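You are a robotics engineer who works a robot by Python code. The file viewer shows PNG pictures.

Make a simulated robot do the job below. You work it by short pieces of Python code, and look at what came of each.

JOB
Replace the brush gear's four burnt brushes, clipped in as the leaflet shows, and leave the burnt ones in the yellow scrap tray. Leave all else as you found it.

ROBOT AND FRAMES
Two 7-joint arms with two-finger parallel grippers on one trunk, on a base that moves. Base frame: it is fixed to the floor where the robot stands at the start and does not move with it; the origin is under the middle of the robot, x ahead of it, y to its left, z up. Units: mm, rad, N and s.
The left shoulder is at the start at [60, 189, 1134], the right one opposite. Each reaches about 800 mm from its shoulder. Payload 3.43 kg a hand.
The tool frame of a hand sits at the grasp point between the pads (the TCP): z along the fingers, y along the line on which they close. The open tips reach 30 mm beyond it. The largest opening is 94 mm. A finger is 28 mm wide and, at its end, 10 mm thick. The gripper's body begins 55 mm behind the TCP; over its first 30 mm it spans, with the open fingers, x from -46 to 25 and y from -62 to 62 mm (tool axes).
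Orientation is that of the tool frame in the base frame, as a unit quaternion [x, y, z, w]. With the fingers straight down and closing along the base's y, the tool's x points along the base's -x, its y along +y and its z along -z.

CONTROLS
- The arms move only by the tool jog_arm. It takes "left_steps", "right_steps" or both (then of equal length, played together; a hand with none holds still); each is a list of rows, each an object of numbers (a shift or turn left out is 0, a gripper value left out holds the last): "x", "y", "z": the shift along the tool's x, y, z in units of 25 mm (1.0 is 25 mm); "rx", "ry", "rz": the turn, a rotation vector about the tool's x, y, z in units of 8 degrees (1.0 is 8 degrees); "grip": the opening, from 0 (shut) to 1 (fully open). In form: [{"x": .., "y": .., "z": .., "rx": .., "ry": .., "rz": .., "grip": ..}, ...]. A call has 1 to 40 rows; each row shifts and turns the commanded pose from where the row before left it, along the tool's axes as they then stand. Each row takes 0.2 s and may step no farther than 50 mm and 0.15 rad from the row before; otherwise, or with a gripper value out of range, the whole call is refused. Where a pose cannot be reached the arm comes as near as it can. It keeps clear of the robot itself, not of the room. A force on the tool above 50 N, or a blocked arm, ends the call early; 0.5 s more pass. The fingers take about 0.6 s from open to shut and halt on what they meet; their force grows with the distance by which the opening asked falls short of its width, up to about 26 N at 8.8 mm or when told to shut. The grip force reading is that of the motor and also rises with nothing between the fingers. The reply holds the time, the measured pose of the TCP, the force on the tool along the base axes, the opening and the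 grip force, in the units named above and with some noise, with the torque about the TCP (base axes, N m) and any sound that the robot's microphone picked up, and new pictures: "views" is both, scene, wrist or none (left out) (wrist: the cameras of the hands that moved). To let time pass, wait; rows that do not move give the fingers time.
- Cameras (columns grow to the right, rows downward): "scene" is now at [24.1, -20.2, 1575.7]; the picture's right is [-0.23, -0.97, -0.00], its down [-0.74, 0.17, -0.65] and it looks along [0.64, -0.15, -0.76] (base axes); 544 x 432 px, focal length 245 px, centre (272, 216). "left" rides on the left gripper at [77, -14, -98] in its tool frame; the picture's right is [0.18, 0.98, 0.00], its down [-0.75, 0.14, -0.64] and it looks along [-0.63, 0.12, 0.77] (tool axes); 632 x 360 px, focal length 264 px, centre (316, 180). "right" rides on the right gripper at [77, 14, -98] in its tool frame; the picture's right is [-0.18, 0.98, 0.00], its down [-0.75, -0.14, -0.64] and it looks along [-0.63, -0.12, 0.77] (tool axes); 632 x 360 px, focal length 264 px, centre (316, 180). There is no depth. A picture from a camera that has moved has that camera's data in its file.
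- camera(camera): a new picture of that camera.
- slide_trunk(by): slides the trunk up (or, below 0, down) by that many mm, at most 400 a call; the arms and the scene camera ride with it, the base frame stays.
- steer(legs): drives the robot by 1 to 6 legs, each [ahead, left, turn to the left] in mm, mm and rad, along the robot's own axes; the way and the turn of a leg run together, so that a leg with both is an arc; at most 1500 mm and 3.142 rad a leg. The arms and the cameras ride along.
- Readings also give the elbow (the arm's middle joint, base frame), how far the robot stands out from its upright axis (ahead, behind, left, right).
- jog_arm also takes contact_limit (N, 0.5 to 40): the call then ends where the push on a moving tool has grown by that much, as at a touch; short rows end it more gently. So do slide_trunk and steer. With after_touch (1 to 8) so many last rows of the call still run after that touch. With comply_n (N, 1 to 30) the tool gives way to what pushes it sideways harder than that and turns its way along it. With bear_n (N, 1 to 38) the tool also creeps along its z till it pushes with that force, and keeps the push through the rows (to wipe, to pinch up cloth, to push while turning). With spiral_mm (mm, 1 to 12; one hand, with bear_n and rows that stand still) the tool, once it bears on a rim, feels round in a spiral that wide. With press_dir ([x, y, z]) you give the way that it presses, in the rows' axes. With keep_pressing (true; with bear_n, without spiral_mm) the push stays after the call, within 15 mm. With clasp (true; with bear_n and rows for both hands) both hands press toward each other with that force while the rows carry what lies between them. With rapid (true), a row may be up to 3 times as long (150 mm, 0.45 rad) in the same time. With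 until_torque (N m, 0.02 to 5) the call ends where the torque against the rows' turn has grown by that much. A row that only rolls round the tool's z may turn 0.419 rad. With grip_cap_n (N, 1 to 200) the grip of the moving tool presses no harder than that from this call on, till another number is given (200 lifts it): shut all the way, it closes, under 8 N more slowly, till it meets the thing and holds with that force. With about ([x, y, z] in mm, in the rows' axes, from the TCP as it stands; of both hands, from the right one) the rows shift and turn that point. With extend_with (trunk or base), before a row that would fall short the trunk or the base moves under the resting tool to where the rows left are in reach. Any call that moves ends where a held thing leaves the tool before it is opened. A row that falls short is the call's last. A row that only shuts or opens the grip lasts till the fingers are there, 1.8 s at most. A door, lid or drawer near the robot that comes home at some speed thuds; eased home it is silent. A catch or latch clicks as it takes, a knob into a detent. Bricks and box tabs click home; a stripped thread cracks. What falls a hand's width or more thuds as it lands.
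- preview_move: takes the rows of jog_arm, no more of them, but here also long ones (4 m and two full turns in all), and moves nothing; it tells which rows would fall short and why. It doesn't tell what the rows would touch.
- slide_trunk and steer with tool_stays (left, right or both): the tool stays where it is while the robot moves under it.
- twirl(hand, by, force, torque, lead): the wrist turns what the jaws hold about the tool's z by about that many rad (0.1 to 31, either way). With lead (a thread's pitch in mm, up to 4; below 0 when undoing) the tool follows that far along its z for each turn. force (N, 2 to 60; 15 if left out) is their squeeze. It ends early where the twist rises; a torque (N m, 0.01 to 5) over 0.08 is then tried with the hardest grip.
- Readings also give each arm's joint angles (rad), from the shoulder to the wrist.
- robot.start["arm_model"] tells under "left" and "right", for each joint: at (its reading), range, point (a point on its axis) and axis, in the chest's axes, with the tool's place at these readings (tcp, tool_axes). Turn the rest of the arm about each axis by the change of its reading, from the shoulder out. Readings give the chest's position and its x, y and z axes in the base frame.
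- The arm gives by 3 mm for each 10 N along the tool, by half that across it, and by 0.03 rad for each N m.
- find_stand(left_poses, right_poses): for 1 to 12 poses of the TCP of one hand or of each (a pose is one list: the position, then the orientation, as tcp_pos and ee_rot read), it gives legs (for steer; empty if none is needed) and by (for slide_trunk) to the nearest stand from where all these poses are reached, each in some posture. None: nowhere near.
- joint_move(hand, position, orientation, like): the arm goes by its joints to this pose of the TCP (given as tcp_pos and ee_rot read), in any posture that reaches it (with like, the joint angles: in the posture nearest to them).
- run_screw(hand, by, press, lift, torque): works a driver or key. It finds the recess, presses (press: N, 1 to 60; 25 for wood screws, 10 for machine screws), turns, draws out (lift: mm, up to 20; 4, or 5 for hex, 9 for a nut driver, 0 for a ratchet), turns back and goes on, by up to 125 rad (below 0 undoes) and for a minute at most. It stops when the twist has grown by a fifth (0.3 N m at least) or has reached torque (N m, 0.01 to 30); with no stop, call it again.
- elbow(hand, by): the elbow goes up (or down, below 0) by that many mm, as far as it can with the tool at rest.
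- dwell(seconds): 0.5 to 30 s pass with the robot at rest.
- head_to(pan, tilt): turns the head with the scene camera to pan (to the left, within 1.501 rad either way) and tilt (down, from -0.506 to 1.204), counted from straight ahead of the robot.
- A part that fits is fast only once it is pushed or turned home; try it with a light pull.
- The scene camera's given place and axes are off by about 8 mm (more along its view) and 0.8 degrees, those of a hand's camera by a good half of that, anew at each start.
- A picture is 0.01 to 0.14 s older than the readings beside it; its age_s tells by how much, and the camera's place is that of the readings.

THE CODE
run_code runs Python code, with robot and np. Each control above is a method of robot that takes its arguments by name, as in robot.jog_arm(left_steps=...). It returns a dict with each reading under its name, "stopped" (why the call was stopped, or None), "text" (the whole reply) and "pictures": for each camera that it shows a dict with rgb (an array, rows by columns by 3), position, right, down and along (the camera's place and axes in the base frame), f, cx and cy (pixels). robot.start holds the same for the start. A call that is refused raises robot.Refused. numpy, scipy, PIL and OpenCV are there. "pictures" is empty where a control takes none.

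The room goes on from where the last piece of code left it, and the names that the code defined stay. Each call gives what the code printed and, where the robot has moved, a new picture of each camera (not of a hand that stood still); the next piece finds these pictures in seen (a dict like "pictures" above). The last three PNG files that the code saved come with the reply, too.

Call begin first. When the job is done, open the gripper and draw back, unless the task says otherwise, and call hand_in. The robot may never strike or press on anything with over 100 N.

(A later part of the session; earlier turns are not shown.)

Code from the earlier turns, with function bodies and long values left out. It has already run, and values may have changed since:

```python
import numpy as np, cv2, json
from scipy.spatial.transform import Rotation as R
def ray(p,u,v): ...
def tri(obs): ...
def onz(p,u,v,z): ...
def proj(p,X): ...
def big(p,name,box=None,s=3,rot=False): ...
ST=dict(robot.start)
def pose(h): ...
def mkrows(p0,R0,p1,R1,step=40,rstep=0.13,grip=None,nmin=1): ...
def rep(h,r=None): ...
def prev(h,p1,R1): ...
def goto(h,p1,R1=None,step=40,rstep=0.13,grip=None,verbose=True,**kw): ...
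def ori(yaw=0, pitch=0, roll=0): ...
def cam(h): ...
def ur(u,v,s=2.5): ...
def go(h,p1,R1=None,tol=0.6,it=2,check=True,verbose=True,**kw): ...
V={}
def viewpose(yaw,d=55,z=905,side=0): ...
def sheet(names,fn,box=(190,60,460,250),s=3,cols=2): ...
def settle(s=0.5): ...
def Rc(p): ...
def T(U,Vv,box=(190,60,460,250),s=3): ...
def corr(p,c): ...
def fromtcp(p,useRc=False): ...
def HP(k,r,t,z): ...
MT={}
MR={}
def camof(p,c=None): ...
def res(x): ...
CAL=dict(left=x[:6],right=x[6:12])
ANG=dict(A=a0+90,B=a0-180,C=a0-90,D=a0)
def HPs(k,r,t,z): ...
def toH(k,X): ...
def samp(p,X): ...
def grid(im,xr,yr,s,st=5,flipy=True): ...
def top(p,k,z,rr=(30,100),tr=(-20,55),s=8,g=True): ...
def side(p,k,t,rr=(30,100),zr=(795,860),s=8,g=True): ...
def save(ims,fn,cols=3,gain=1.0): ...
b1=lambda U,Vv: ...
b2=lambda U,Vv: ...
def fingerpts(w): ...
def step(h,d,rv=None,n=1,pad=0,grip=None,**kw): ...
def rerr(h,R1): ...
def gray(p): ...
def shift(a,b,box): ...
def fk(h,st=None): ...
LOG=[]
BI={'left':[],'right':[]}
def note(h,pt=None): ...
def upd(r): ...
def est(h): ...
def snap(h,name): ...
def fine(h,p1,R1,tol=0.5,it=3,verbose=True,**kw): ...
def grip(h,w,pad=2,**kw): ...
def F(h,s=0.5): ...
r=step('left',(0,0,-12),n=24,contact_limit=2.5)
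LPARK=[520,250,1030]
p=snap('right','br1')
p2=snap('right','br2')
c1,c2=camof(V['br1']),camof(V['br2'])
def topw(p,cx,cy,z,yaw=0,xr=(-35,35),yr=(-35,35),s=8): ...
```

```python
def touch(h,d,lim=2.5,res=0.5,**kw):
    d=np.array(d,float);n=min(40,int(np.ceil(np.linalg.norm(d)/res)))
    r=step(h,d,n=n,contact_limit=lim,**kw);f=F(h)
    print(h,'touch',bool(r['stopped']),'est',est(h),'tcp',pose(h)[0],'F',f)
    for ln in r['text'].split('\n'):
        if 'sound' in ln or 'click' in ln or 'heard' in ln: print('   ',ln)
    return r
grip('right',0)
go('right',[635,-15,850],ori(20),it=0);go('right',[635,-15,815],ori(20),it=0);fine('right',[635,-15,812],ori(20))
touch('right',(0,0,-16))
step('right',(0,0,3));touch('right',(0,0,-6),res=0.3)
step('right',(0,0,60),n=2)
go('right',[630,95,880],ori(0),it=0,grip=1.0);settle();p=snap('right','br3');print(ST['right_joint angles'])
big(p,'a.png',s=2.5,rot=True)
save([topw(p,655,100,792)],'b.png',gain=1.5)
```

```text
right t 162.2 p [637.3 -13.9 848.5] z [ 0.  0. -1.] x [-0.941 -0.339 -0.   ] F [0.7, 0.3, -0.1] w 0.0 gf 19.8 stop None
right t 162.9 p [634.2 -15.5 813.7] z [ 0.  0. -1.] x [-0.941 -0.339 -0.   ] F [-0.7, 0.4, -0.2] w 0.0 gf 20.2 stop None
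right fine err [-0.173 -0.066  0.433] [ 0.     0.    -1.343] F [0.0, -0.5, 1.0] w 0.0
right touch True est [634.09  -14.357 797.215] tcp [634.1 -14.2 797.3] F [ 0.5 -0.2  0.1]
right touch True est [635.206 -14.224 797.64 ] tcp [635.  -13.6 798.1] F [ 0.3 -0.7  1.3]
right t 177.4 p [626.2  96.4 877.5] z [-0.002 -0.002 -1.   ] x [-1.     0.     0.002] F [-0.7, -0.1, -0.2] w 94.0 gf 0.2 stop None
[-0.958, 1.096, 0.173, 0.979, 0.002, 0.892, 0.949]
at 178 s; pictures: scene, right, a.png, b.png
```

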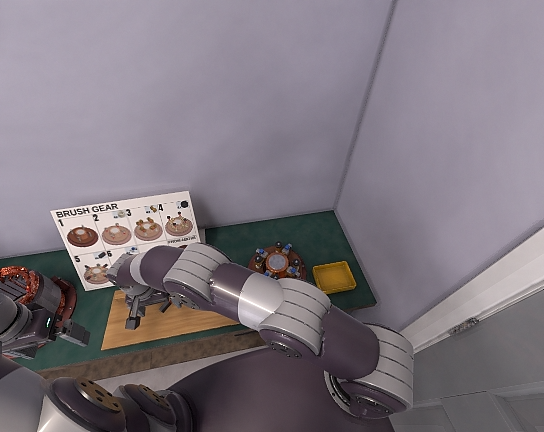

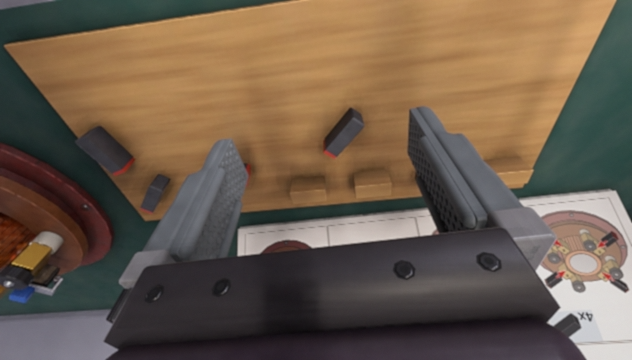

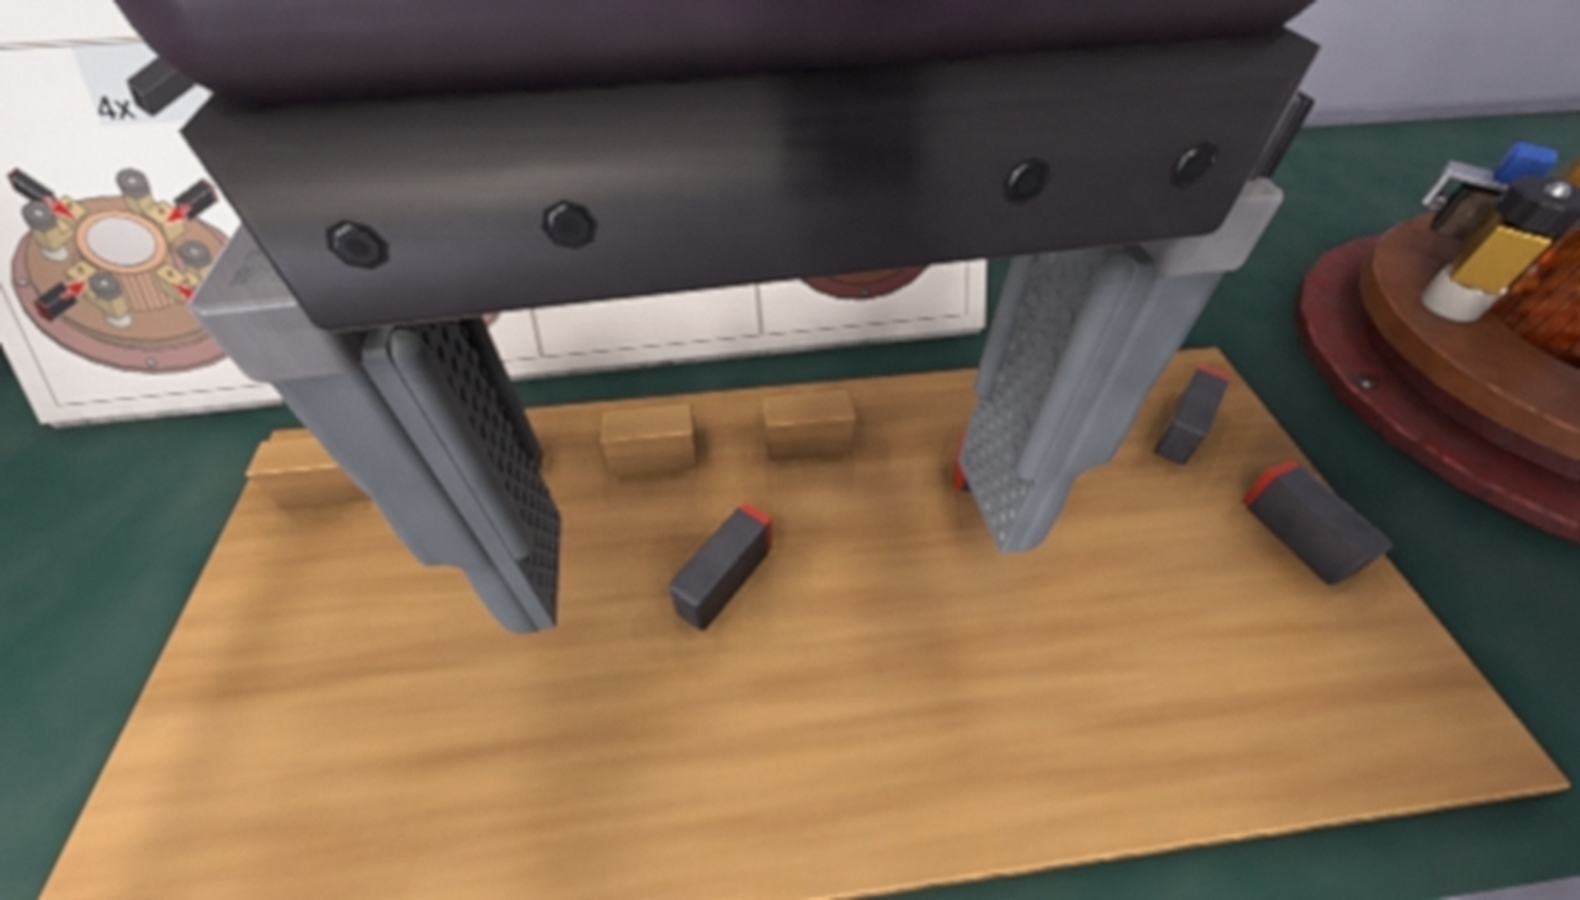

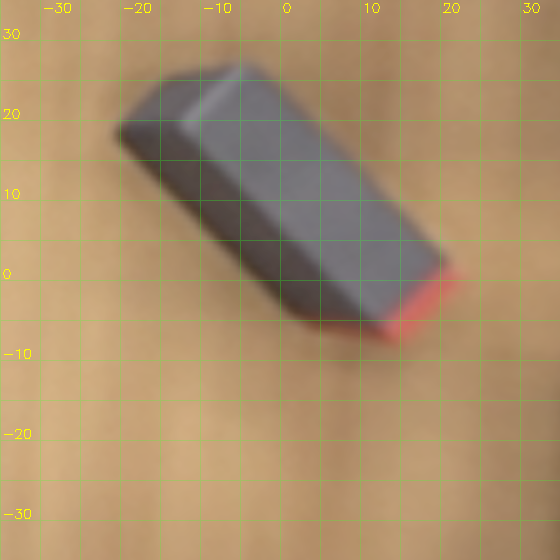

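```python
go('right',[625,-30,880],ori(20),it=0,grip=0)
go('right',[613,-67,832],ori(20),it=0);fine('right',[613,-67,830],ori(20))
touch('right',(0,0,-16),lim=2)
step('right',(0,0,100),n=3)
go('right',HP('D',68,0,920),ori(ANG['D']),it=0)
go('right',HP('D',68,0,886),ori(ANG['D']),it=0);fine('right',HP('D',68,0,886),ori(ANG['D']))
touch('right',(0,0,-16),lim=2)
p=snap('right','t1');big(p,'a.png',box=(220,40,420,200),s=6,rot=True)
step('right',(0,0,40),n=2)
```

```text
right t 179.2 p [626.7 -30.5 880.8] z [ 0.001 -0.004 -1.   ] x [-0.94  -0.341  0.001] F [0.6, -1.0, -0.1] w 0.0 gf 20.6 stop None
right t 180.1 p [614.4 -65.9 832.3] z [ 0.  0. -1.] x [-0.94  -0.341 -0.   ] F [0.3, -0.1, 0.7] w 0.0 gf 20.5 stop None
right fine err [-0.195 -0.7   -0.751] [-0.347  1.969 -1.343] F [-0.5, -0.6, 0.1] w 0.0
right touch False est [613.104 -68.618 813.625] tcp [613.3 -70.2 812.6] F [-0.5 -0.6 -0.2]
right t 191.6 p [ 756.3 -241.5  922.2] z [ 0.003 -0.001 -1.   ] x [-0.742 -0.67  -0.001] F [-0.1, 0.5, 0.0] w 0.0 gf 20.6 stop None
right t 192.2 p [ 754.6 -236.5  886.7] z [ 0.001 -0.004 -1.   ] x [-0.749 -0.662  0.001] F [-0.8, -0.9, -1.0] w 0.0 gf 20.9 stop None
right fine err [-0.045 -1.109 -0.377] [4.898 4.005 0.928] F [0.3, -0.1, 0.4] w 0.0
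right touch True est [ 753.848 -240.193  876.255] tcp [ 754.1 -241.2  875.6] F [-0.2 -0.5  0.4]
at 200 s; pictures: scene, right, a.png
```

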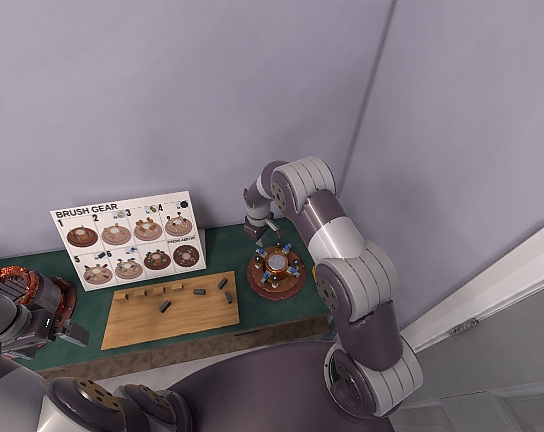

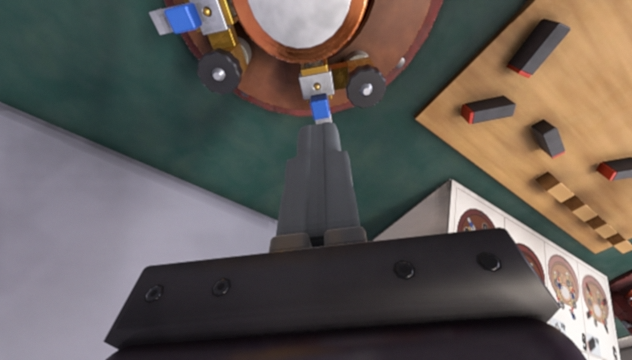

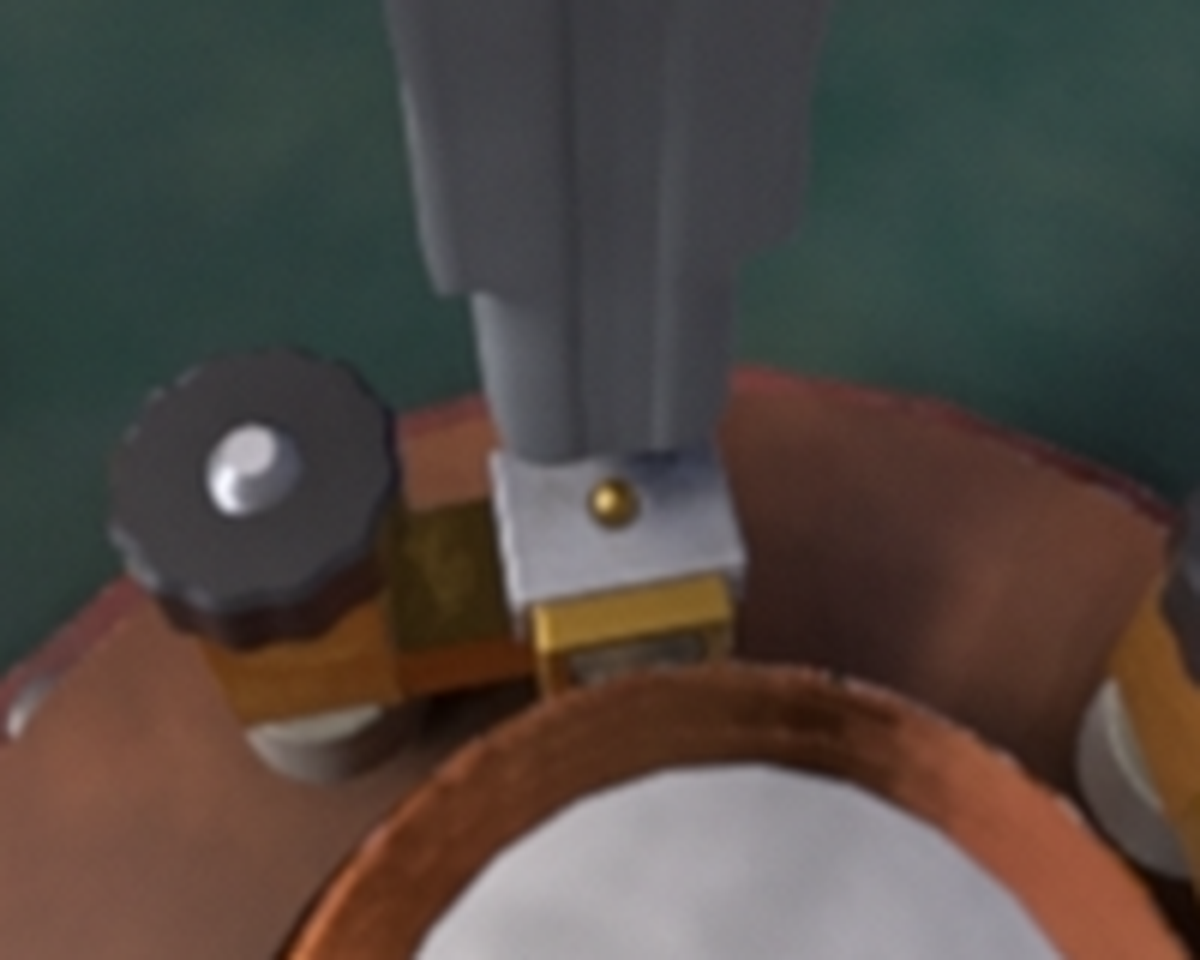

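```python
c3=camof(V['br3'])
print('br3 b4 red',onz(c3,*ur(1268,480),790),'nose',onz(c3,*ur(1362,562),772))
q=snap('right','t2');cq=camof(q)
print('now red',onz(cq,521,68,785),'nose',onz(cq,556,24,785))
for st in LOG[-22:]:print(st['t'],st['right_tcp_pos'],st['right_contact_force'],st['right_grip_width'],st['stopped'])
big(q,'a.png',box=(400,0,632,200),s=5,rot=True)
```

```text
br3 b4 red [654.999 -82.289 790.   ] nose [ 627.054 -109.984  772.   ]
now red [659.022 -97.069 785.   ] nose [ 625.625 -104.689  785.   ]
171.5 [633.8, -13.9, 799.9] [0.2, 0.1, -0.1] 0.0 None
175.0 [635.0, -13.6, 798.1] [0.0, -0.7, 1.8] 0.0 stopped in row 15 (right hand): the force on the tool changed by as much as was asked; the commanded pose now lies on the row's line, as far along as the tool got
175.5 [635.0, -13.6, 798.1] [0.3, -0.7, 1.3] 0.0 None
176.4 [635.6, -14.6, 859.6] [0.0, -0.3, 0.5] 0.0 None
177.4 [626.2, 96.4, 877.5] [-0.7, -0.1, -0.2] 94.0 None
177.9 [625.9, 96.7, 877.7] [-0.1, 1.1, -0.6] 94.0 None
179.2 [626.7, -30.5, 880.8] [0.6, -1.0, -0.1] 0.0 None
180.1 [614.4, -65.9, 832.3] [0.3, -0.1, 0.7] 0.0 None
180.5 [615.2, -67.9, 830.8] [0.3, 0.2, -0.6] 0.0 None
181.0 [613.1, -67.0, 829.0] [0.0, 0.0, -0.4] 0.0 None
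181.6 [613.7, -66.9, 828.9] [-0.5, -0.6, 0.1] 0.0 None
188.2 [613.2, -70.2, 812.6] [0.0, -0.8, 0.2] 0.0 None
188.7 [613.3, -70.2, 812.6] [-0.5, -0.6, -0.2] 0.0 None
189.8 [610.9, -67.5, 911.7] [-0.9, 1.5, 0.2] 0.0 None
191.6 [756.3, -241.5, 922.2] [-0.1, 0.5, 0.0] 0.0 None
192.2 [754.6, -236.5, 886.7] [-0.8, -0.9, -1.0] 0.0 None
192.7 [754.9, -238.4, 886.7] [0.4, 0.7, -0.2] 0.0 None
193.1 [754.5, -237.6, 883.7] [-0.6, -0.5, -0.1] 0.0 None
193.7 [754.9, -240.8, 886.5] [0.3, -0.1, 0.4] 0.0 None
198.4 [754.0, -241.2, 875.5] [0.4, -0.4, 0.1] 0.0 stopped in row 21 (right hand): the force on the tool changed by as much as was asked; the commanded pose now lies on the row's line, as far along as the tool got
198.9 [754.1, -241.2, 875.6] [-0.2, -0.5, 0.4] 0.0 None
199.8 [754.7, -239.7, 918.7] [-0.2, -0.4, -0.9] 0.0 None
at 200 s; pictures: a.png
```

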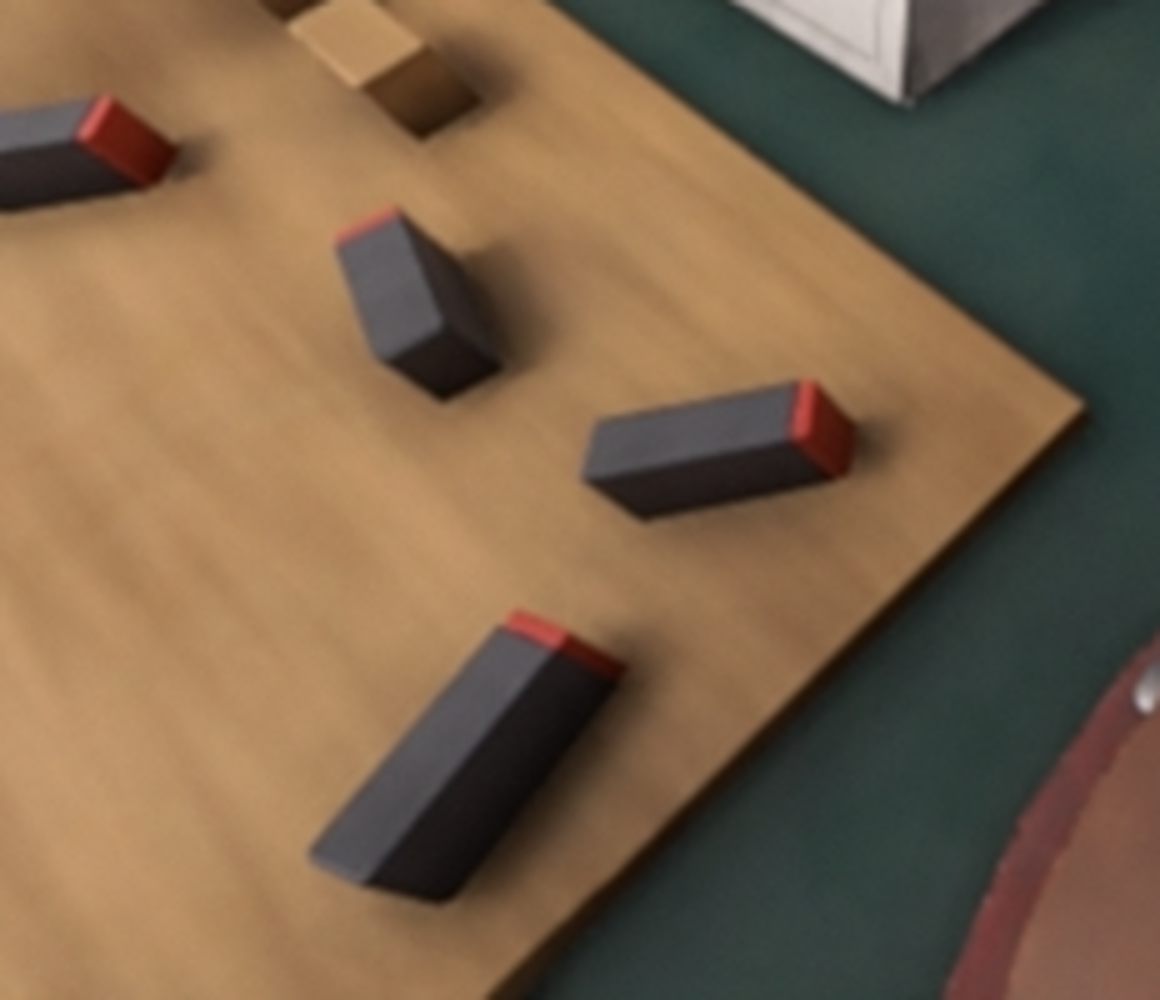

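```python
print('br3 check b3 red',onz(c3,*ur(1213,373),790),'corner',onz(c3,*ur(1218,348),770))
for h in CAL: CAL[h]=CAL[h]+np.array([0,0,2,0,0,0])
save([top(V[n],k,845,rr=(35,90),tr=(-15,50),s=9) for n,k in [('r45','B'),('l42','B'),('r90','B'),('t1','D'),('t2','D'),('l-138','D')]],'a.png',gain=1.4)
go('right',[600,-440,960],ori(0),it=0,grip=1.0);settle();p=snap('right','tray')
big(p,'b.png',s=2.5,rot=True)
```

```text
br3 check b3 red [707.87  -95.047 790.   ] corner [ 740.018 -128.902  770.   ]
right t 201.7 p [ 597.2 -443.5  959.7] z [-0.002 -0.    -1.   ] x [-1.    -0.002  0.002] F [0.9, 0.5, 0.5] w 94.0 gf 0.0 stop None
at 202 s; pictures: scene, right, a.png, b.png
```

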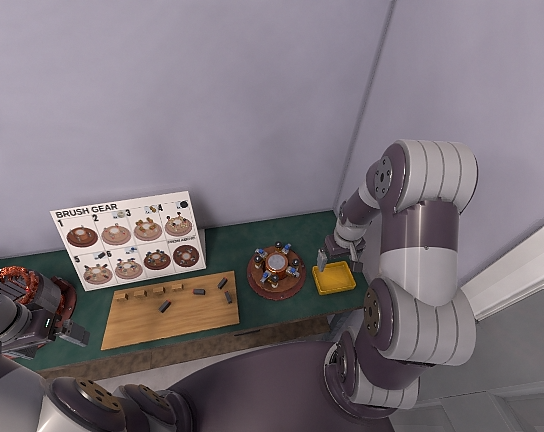

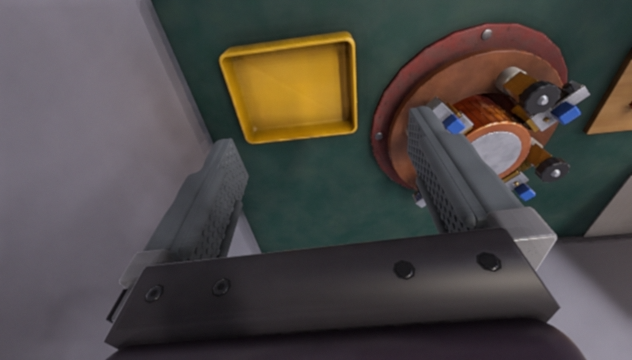

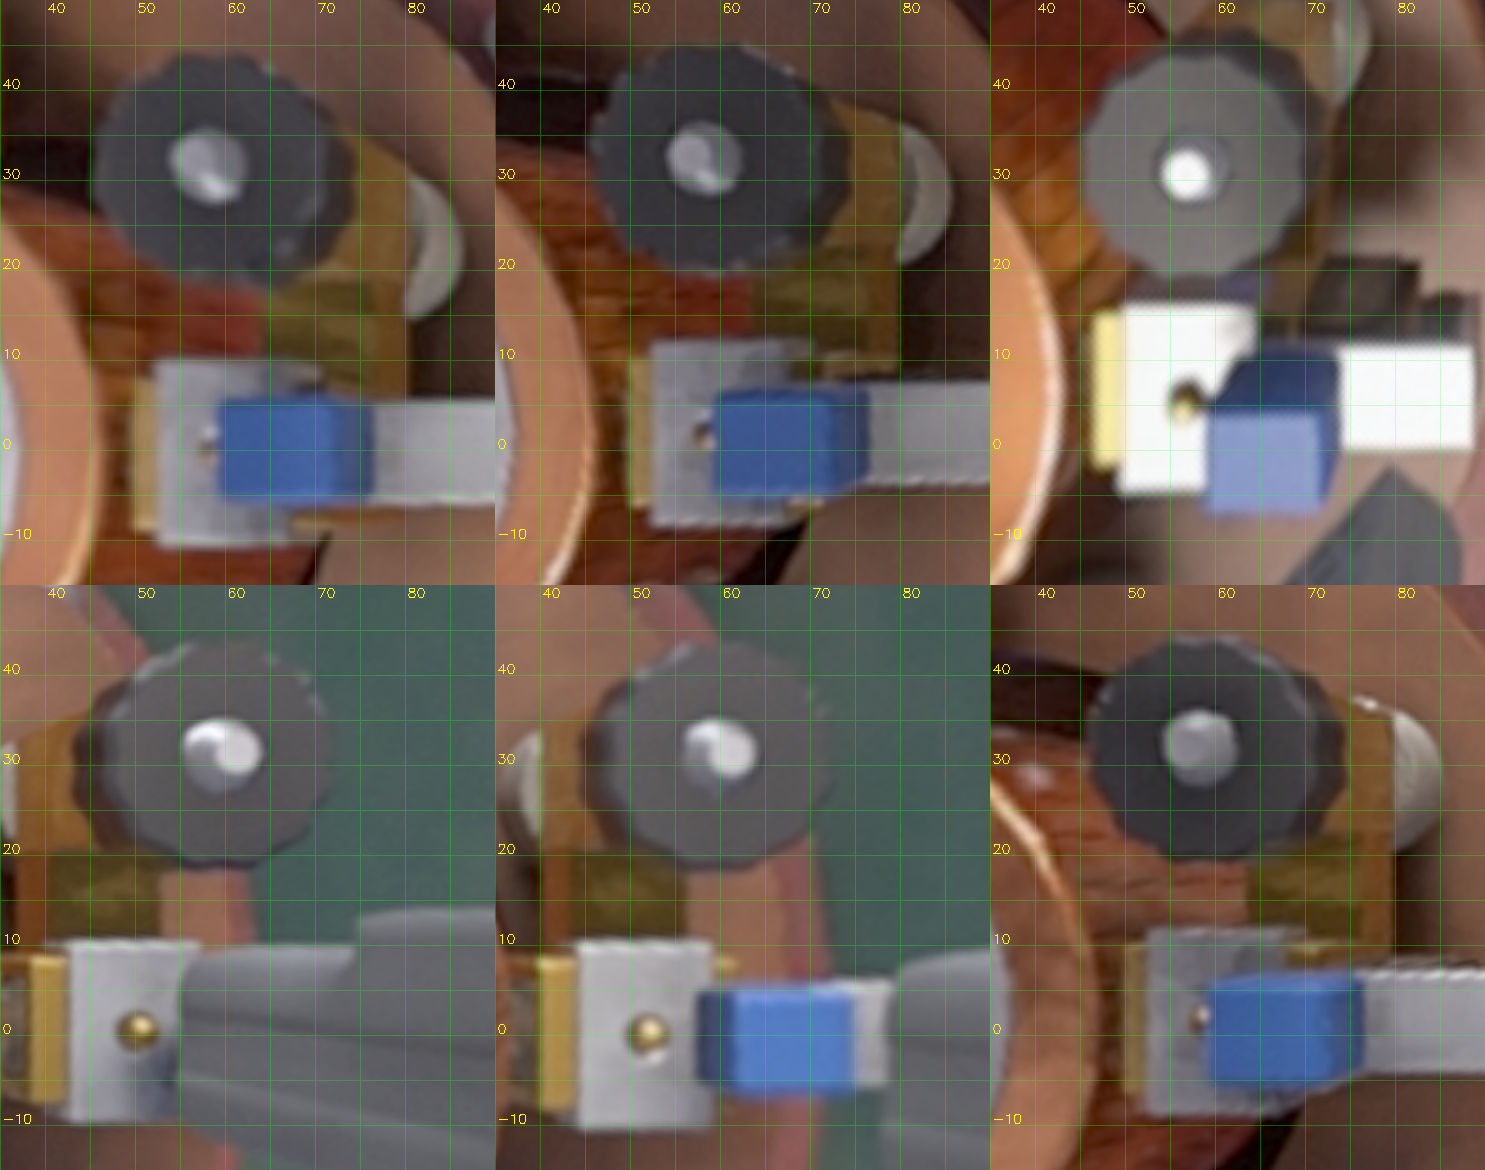

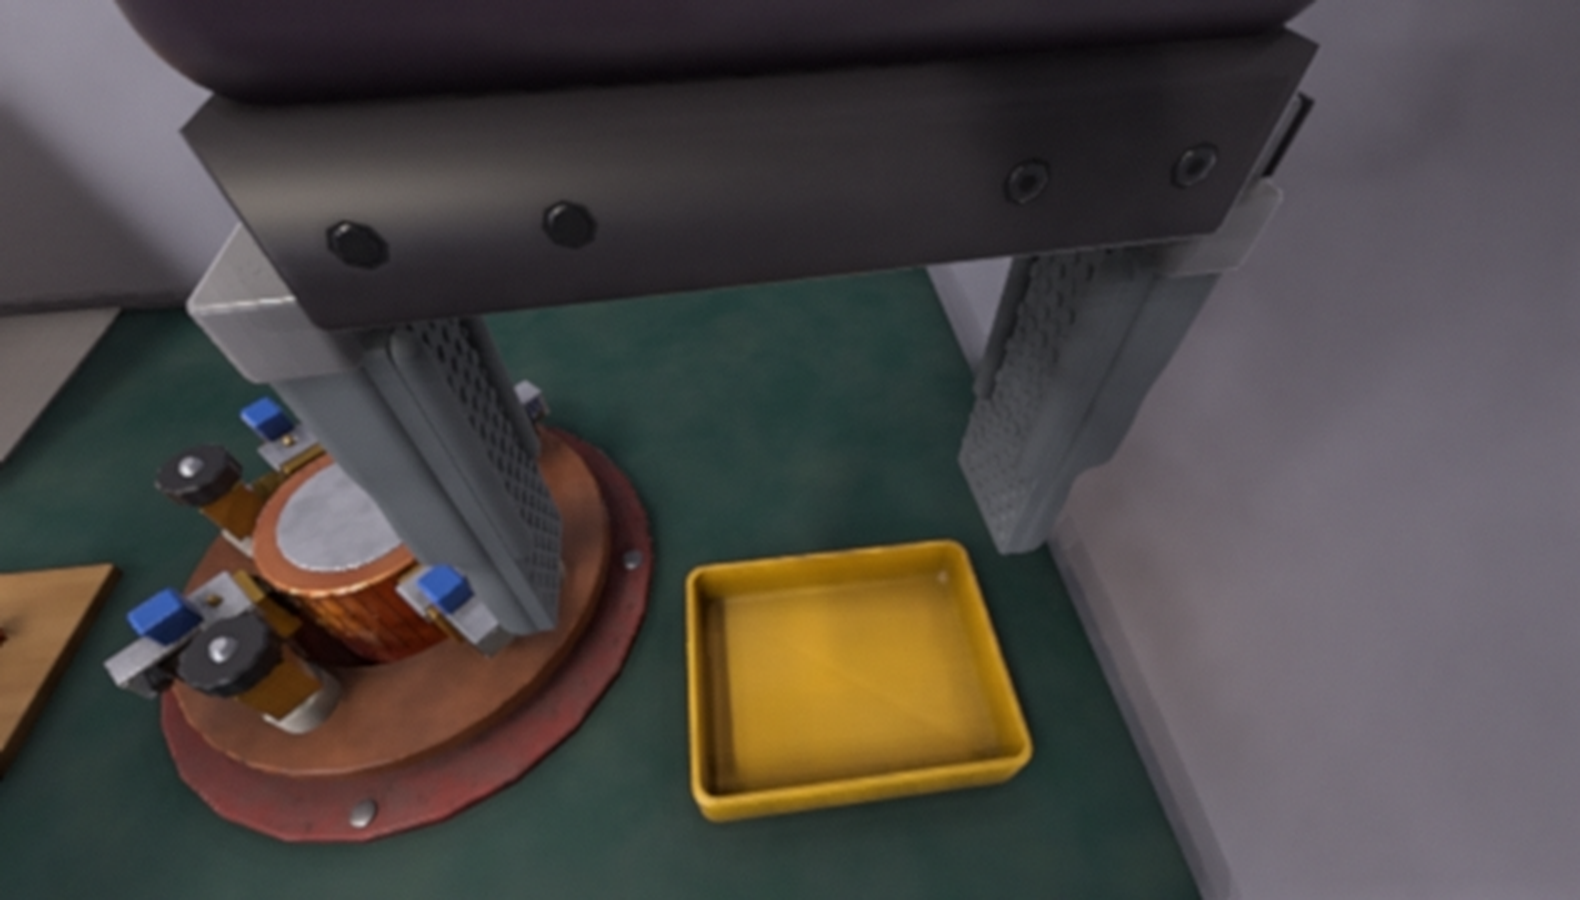

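```python
ct=camof(V['tray'])
print([onz(ct,*ur(*uv),788).round(0) for uv in [(690,572),(960,543),(1030,752),(702,802)]])
print(tri([(ct,*ur(690,572)),(camof(V['lsideB']),*b1(970,995))]),tri([(ct,*ur(960,543)),(camof(V['lsideB']),*b1(1355,857))]))
RPARK=[560,-470,1000]
go('right',RPARK,ori(0),it=0)
go('left',[640,-60,1000],ori(20),it=0,grip=15.6/94)
k='D'
go('left',HP(k,68,0,910),ori(ANG[k]),it=0)
go('left',HP(k,68,0,882),ori(ANG[k]),it=0);fine('left',HP(k,68,0,882),ori(ANG[k]))
settle();p=snap('left','t1');print(toH(k,p['tcp']))
def zoom(p,box=(250,60,400,190),s=6):
    im=cv2.resize(p['rgb'][box[1]:box[3],box[0]:box[2]],None,fx=s,fy=s,interpolation=cv2.INTER_CUBIC)
    return im[::-1,::-1]
save([zoom(p),top(p,k,834,rr=(25,75),tr=(-25,25),s=15)],'a.png',cols=2,gain=1.4)
```

```text
[array([ 677., -414.,  788.]), array([ 669., -541.,  788.]), array([ 575., -535.,  788.]), array([ 581., -410.,  788.])]
(array([ 674.299, -413.852,  792.276]), array([0.15, 0.15])) (array([ 670.754, -540.771,  787.435]), array([1., 1.]))
right t 203.1 p [ 561.4 -469.6  996.6] z [ 0.002 -0.    -1.   ] x [-1.     0.006 -0.002] F [-0.1, 0.5, 0.7] w 94.0 gf 0.0 stop None
left t 205.6 p [ 638.2  -59.8 1002.2] z [-0.     0.002 -1.   ] x [-0.941 -0.337 -0.   ] F [-0.3, -0.3, 0.1] w 15.5 gf 0.1 stop None
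left t 208.0 p [ 757.9 -238.6  909. ] z [ 0.004 -0.    -1.   ] x [-0.742 -0.67  -0.003] F [-0.8, -0.2, 0.1] w 15.5 gf 0.0 stop None
left t 209.2 p [ 754.  -238.2  880.5] z [-0.009 -0.005 -1.   ] x [-0.748 -0.664  0.01 ] F [0.2, 0.7, -0.7] w 15.5 gf 0.0 stop None
left fine err [-0.632  0.305  0.146] [-3.291  3.025  0.216] F [0.1, -0.7, 0.4] w 15.5
[ 67.424   0.636 882.103]
at 211 s; pictures: scene, right, left, a.png
```

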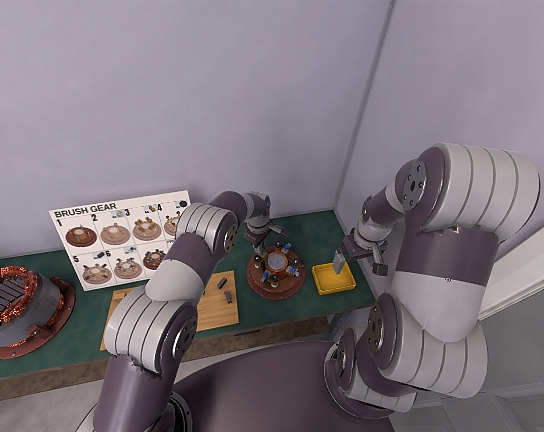

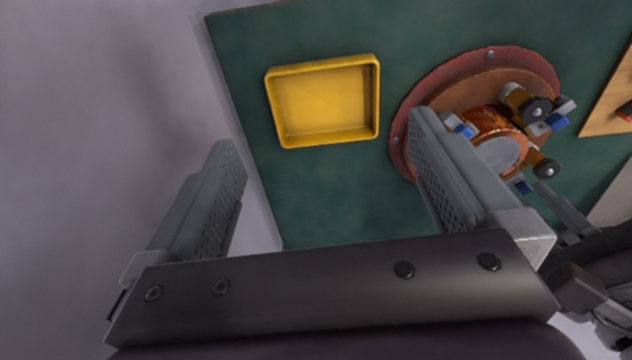

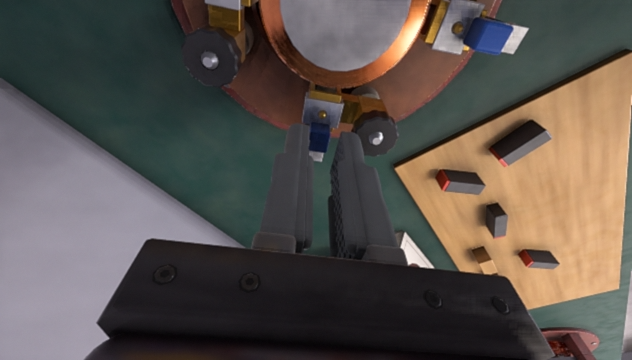

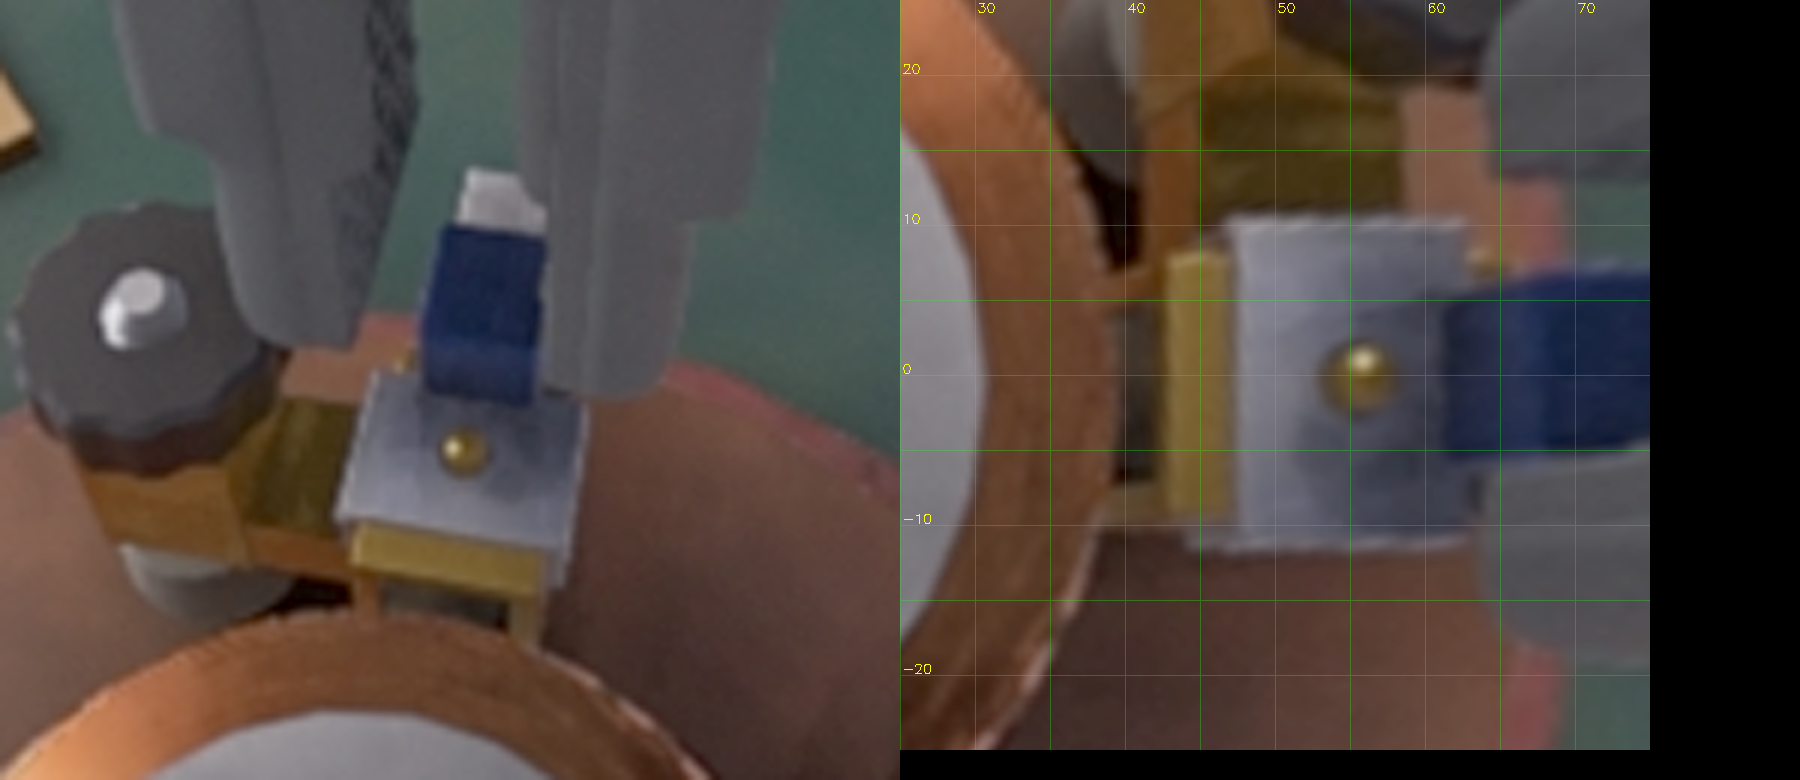

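```python
def HV(k,r,t,z=0):
    a=np.radians(ANG[k]);return np.array([r*np.cos(a)-t*np.sin(a),r*np.sin(a)+t*np.cos(a),z])
def FH(k,f):
    a=np.radians(ANG[k]);return np.array([f[0]*np.cos(a)+f[1]*np.sin(a),-f[0]*np.sin(a)+f[1]*np.cos(a),f[2]]).round(1)
def look(h,k,z=834,name='t1',box=None,extra=None,fn='a.png',rr=(25,75)):
    f=F(h);p=snap(h,name)
    print(h,k,'tcp(r,t,z)',toH(k,p['tcp']).round(2),'rot',rerr(h,ori(YAW[h])).round(1),'F(r,t,z)',FH(k,f),'Tq',FH(k,np.array(ST[h+'_wrist_torque'])*100)/100,'w',ST[h+'_grip_width'],'gf',ST[h+'_finger_force'])
    box=box or ((250,60,400,190) if h=='left' else (240,60,390,190))
    save([zoom(p,box),top(p,k,z,rr=rr,tr=(-25,25),s=15)],fn,cols=2,gain=1.4)
    return p
YAW=dict(left=ANG['D'],right=0)
def sounds(r):
    for ln in r['text'].split('\n'):
        if not any(ln.startswith(s) for s in ('t:','left_','right_','trunk','robot x','stands','chest','head pan','left joints','right joints')): print('  >>',ln)
step('left',HV(k,1.3,-1.0))
r=step('left',(0,0,-15.5),n=16,contact_limit=3);sounds(r)
look('left',k);
```

```text
>> stopped in row 16 (left hand): the force on the tool changed by as much as was asked; the commanded pose now lies on the row's line, as far along as the tool got
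left D tcp(r,t,z) [ 68.01   0.55 867.68] rot [-4.4  0.4 -1.7] F(r,t,z) [-0.4 -2.3 -0.3] Tq [-0.028 -0.002  0.04 ] w 15.2 gf 0.1
at 216 s; pictures: scene, left, a.png
```

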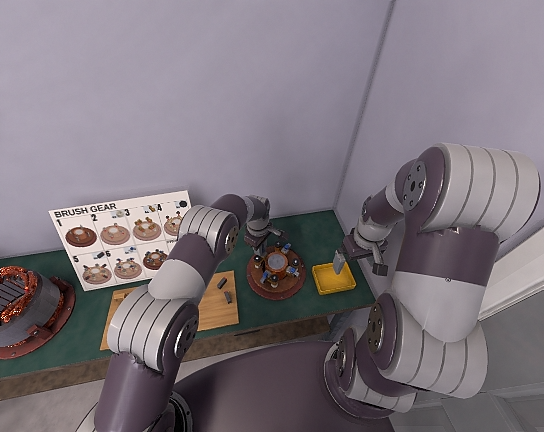

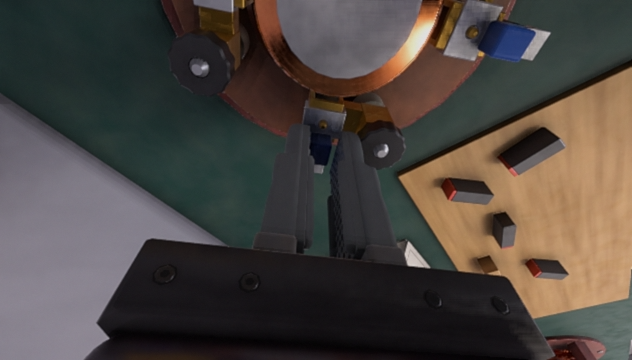

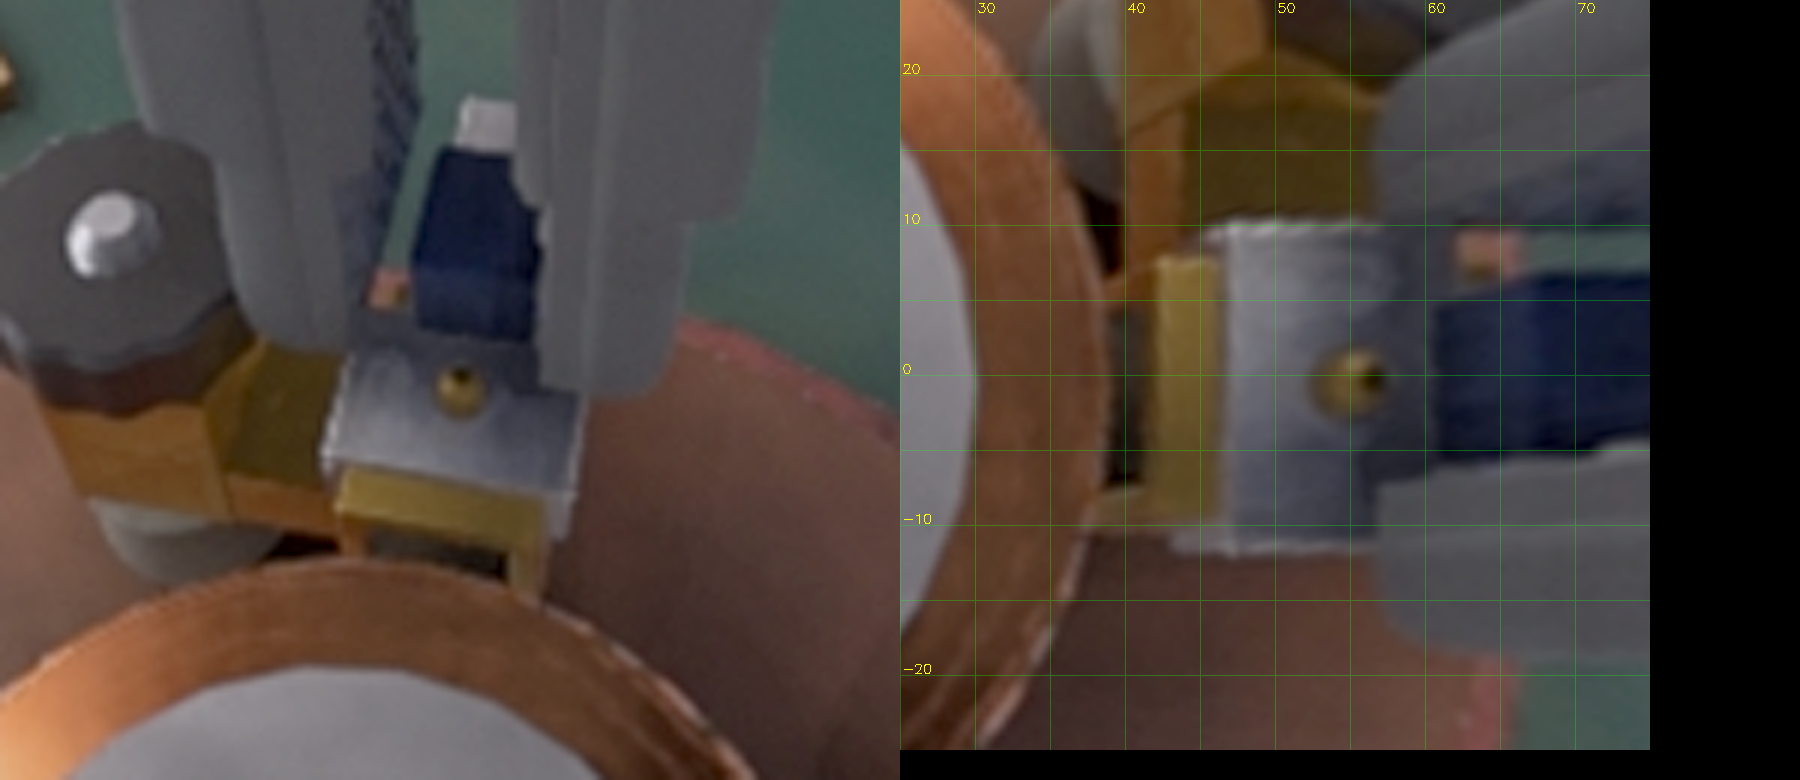

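```python
step('left',HV(k,0,-1.3,-0.7))
look('left',k);
r=grip('left',0,pad=3,grip_cap_n=200);sounds(r)
look('left',k,name='D_grip');
```

```text
left D tcp(r,t,z) [ 68.37  -0.5  868.11] rot [-2.6  1.2  0.2] F(r,t,z) [ 0.1  0.2 -0.1] Tq [-0.022  0.006  0.   ] w 15.9 gf 0.1
left D tcp(r,t,z) [ 69.13   0.13 867.62] rot [-3.3  3.   0.2] F(r,t,z) [-0.7 -0.3  0.1] Tq [-0.008  0.021  0.07 ] w 11.0 gf 25.6
at 219 s; pictures: scene, left, a.png
```

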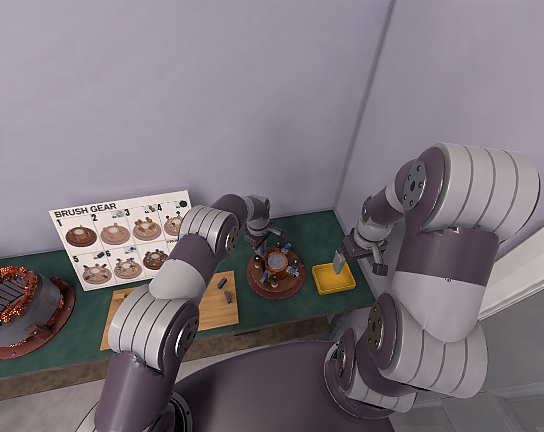

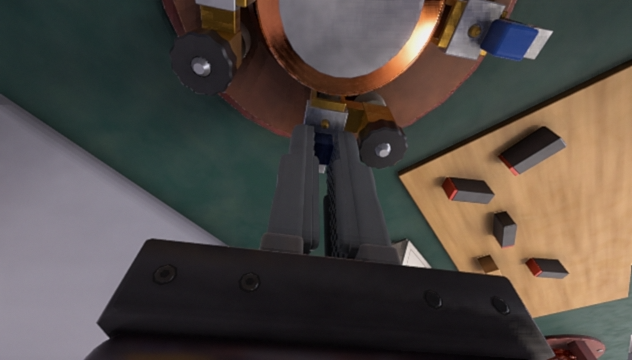

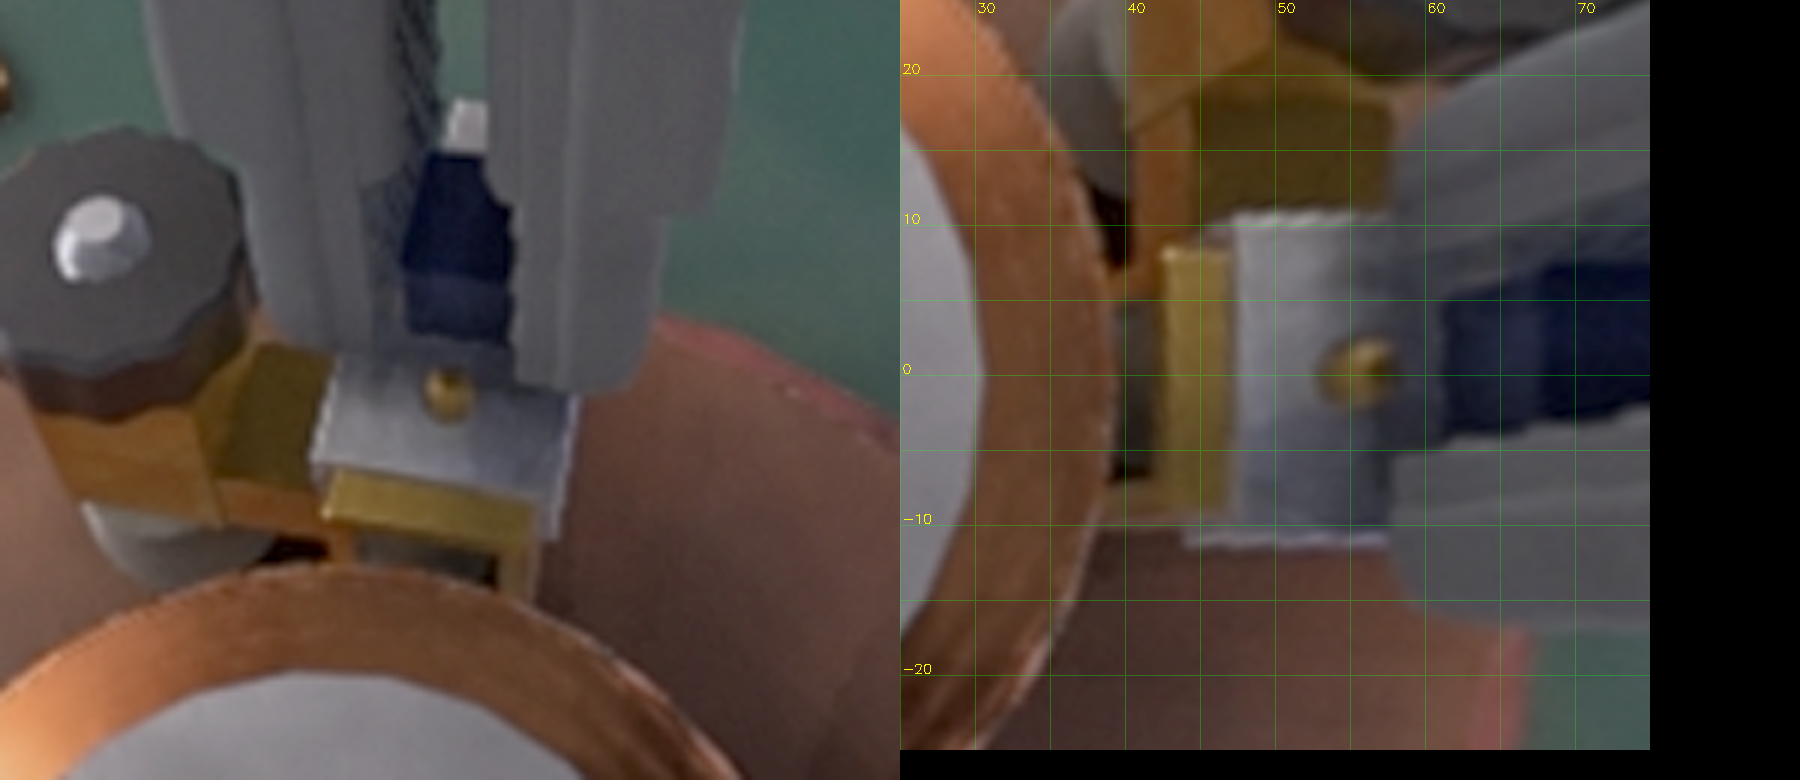

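```python
def crawl(h,k,d,n,fmax=18,snapname=None,sub=1):
    for i in range(n):
        r=step(h,d,n=sub,pad=2);sounds(r)
        f=np.array(ST[h+'_contact_force'])
        print(i,toH(k,est(h)).round(1),'F',FH(k,f),'Tq',FH(k,np.array(ST[h+'_wrist_torque'])*100)/100,'w',ST[h+'_grip_width'])
        if snapname: snap(h,'%s%d'%(snapname,i))
        if r['stopped'] or np.linalg.norm(f)>fmax:break
crawl('left',k,(0,0,1),7,snapname='D_up')
look('left',k);
```

```text
0 [ 68.7  -0.4 867.9] F [ 1.8  0.5 -2.8] Tq [ 0.004 -0.071 -0.03 ] w 11.0
  >> heard: pop
1 [ 68.7  -0.8 871.6] F [0.5 1.3 0.3] Tq [ 0.084  0.019 -0.01 ] w 11.0
2 [ 68.7  -1.2 871.7] F [ 0.6  2.6 -0.9] Tq [ 0.101 -0.037 -0.07 ] w 11.0
3 [ 67.9  -0.8 872.3] F [ 1.1  1.1 -1.5] Tq [ 0.083 -0.087 -0.04 ] w 11.0
4 [ 68.8  -0.7 873.3] F [ 0.  -0.1 -0.7] Tq [ 0.002 -0.028  0.   ] w 11.0
5 [ 68.8  -0.7 873.3] F [1.2 0.1 0.6] Tq [-0.016  0.027 -0.02 ] w 11.0
6 [ 68.6  -0.2 874.9] F [-0.7  0.9 -0.6] Tq [-0.007 -0.007 -0.02 ] w 11.0
left D tcp(r,t,z) [ 68.66  -0.29 874.86] rot [-5.2  2.3 -1.7] F(r,t,z) [-0.2  0.3  0.5] Tq [-0.005 -0.036 -0.01 ] w 11.0 gf 26.1
at 225 s; pictures: scene, left, a.png
```

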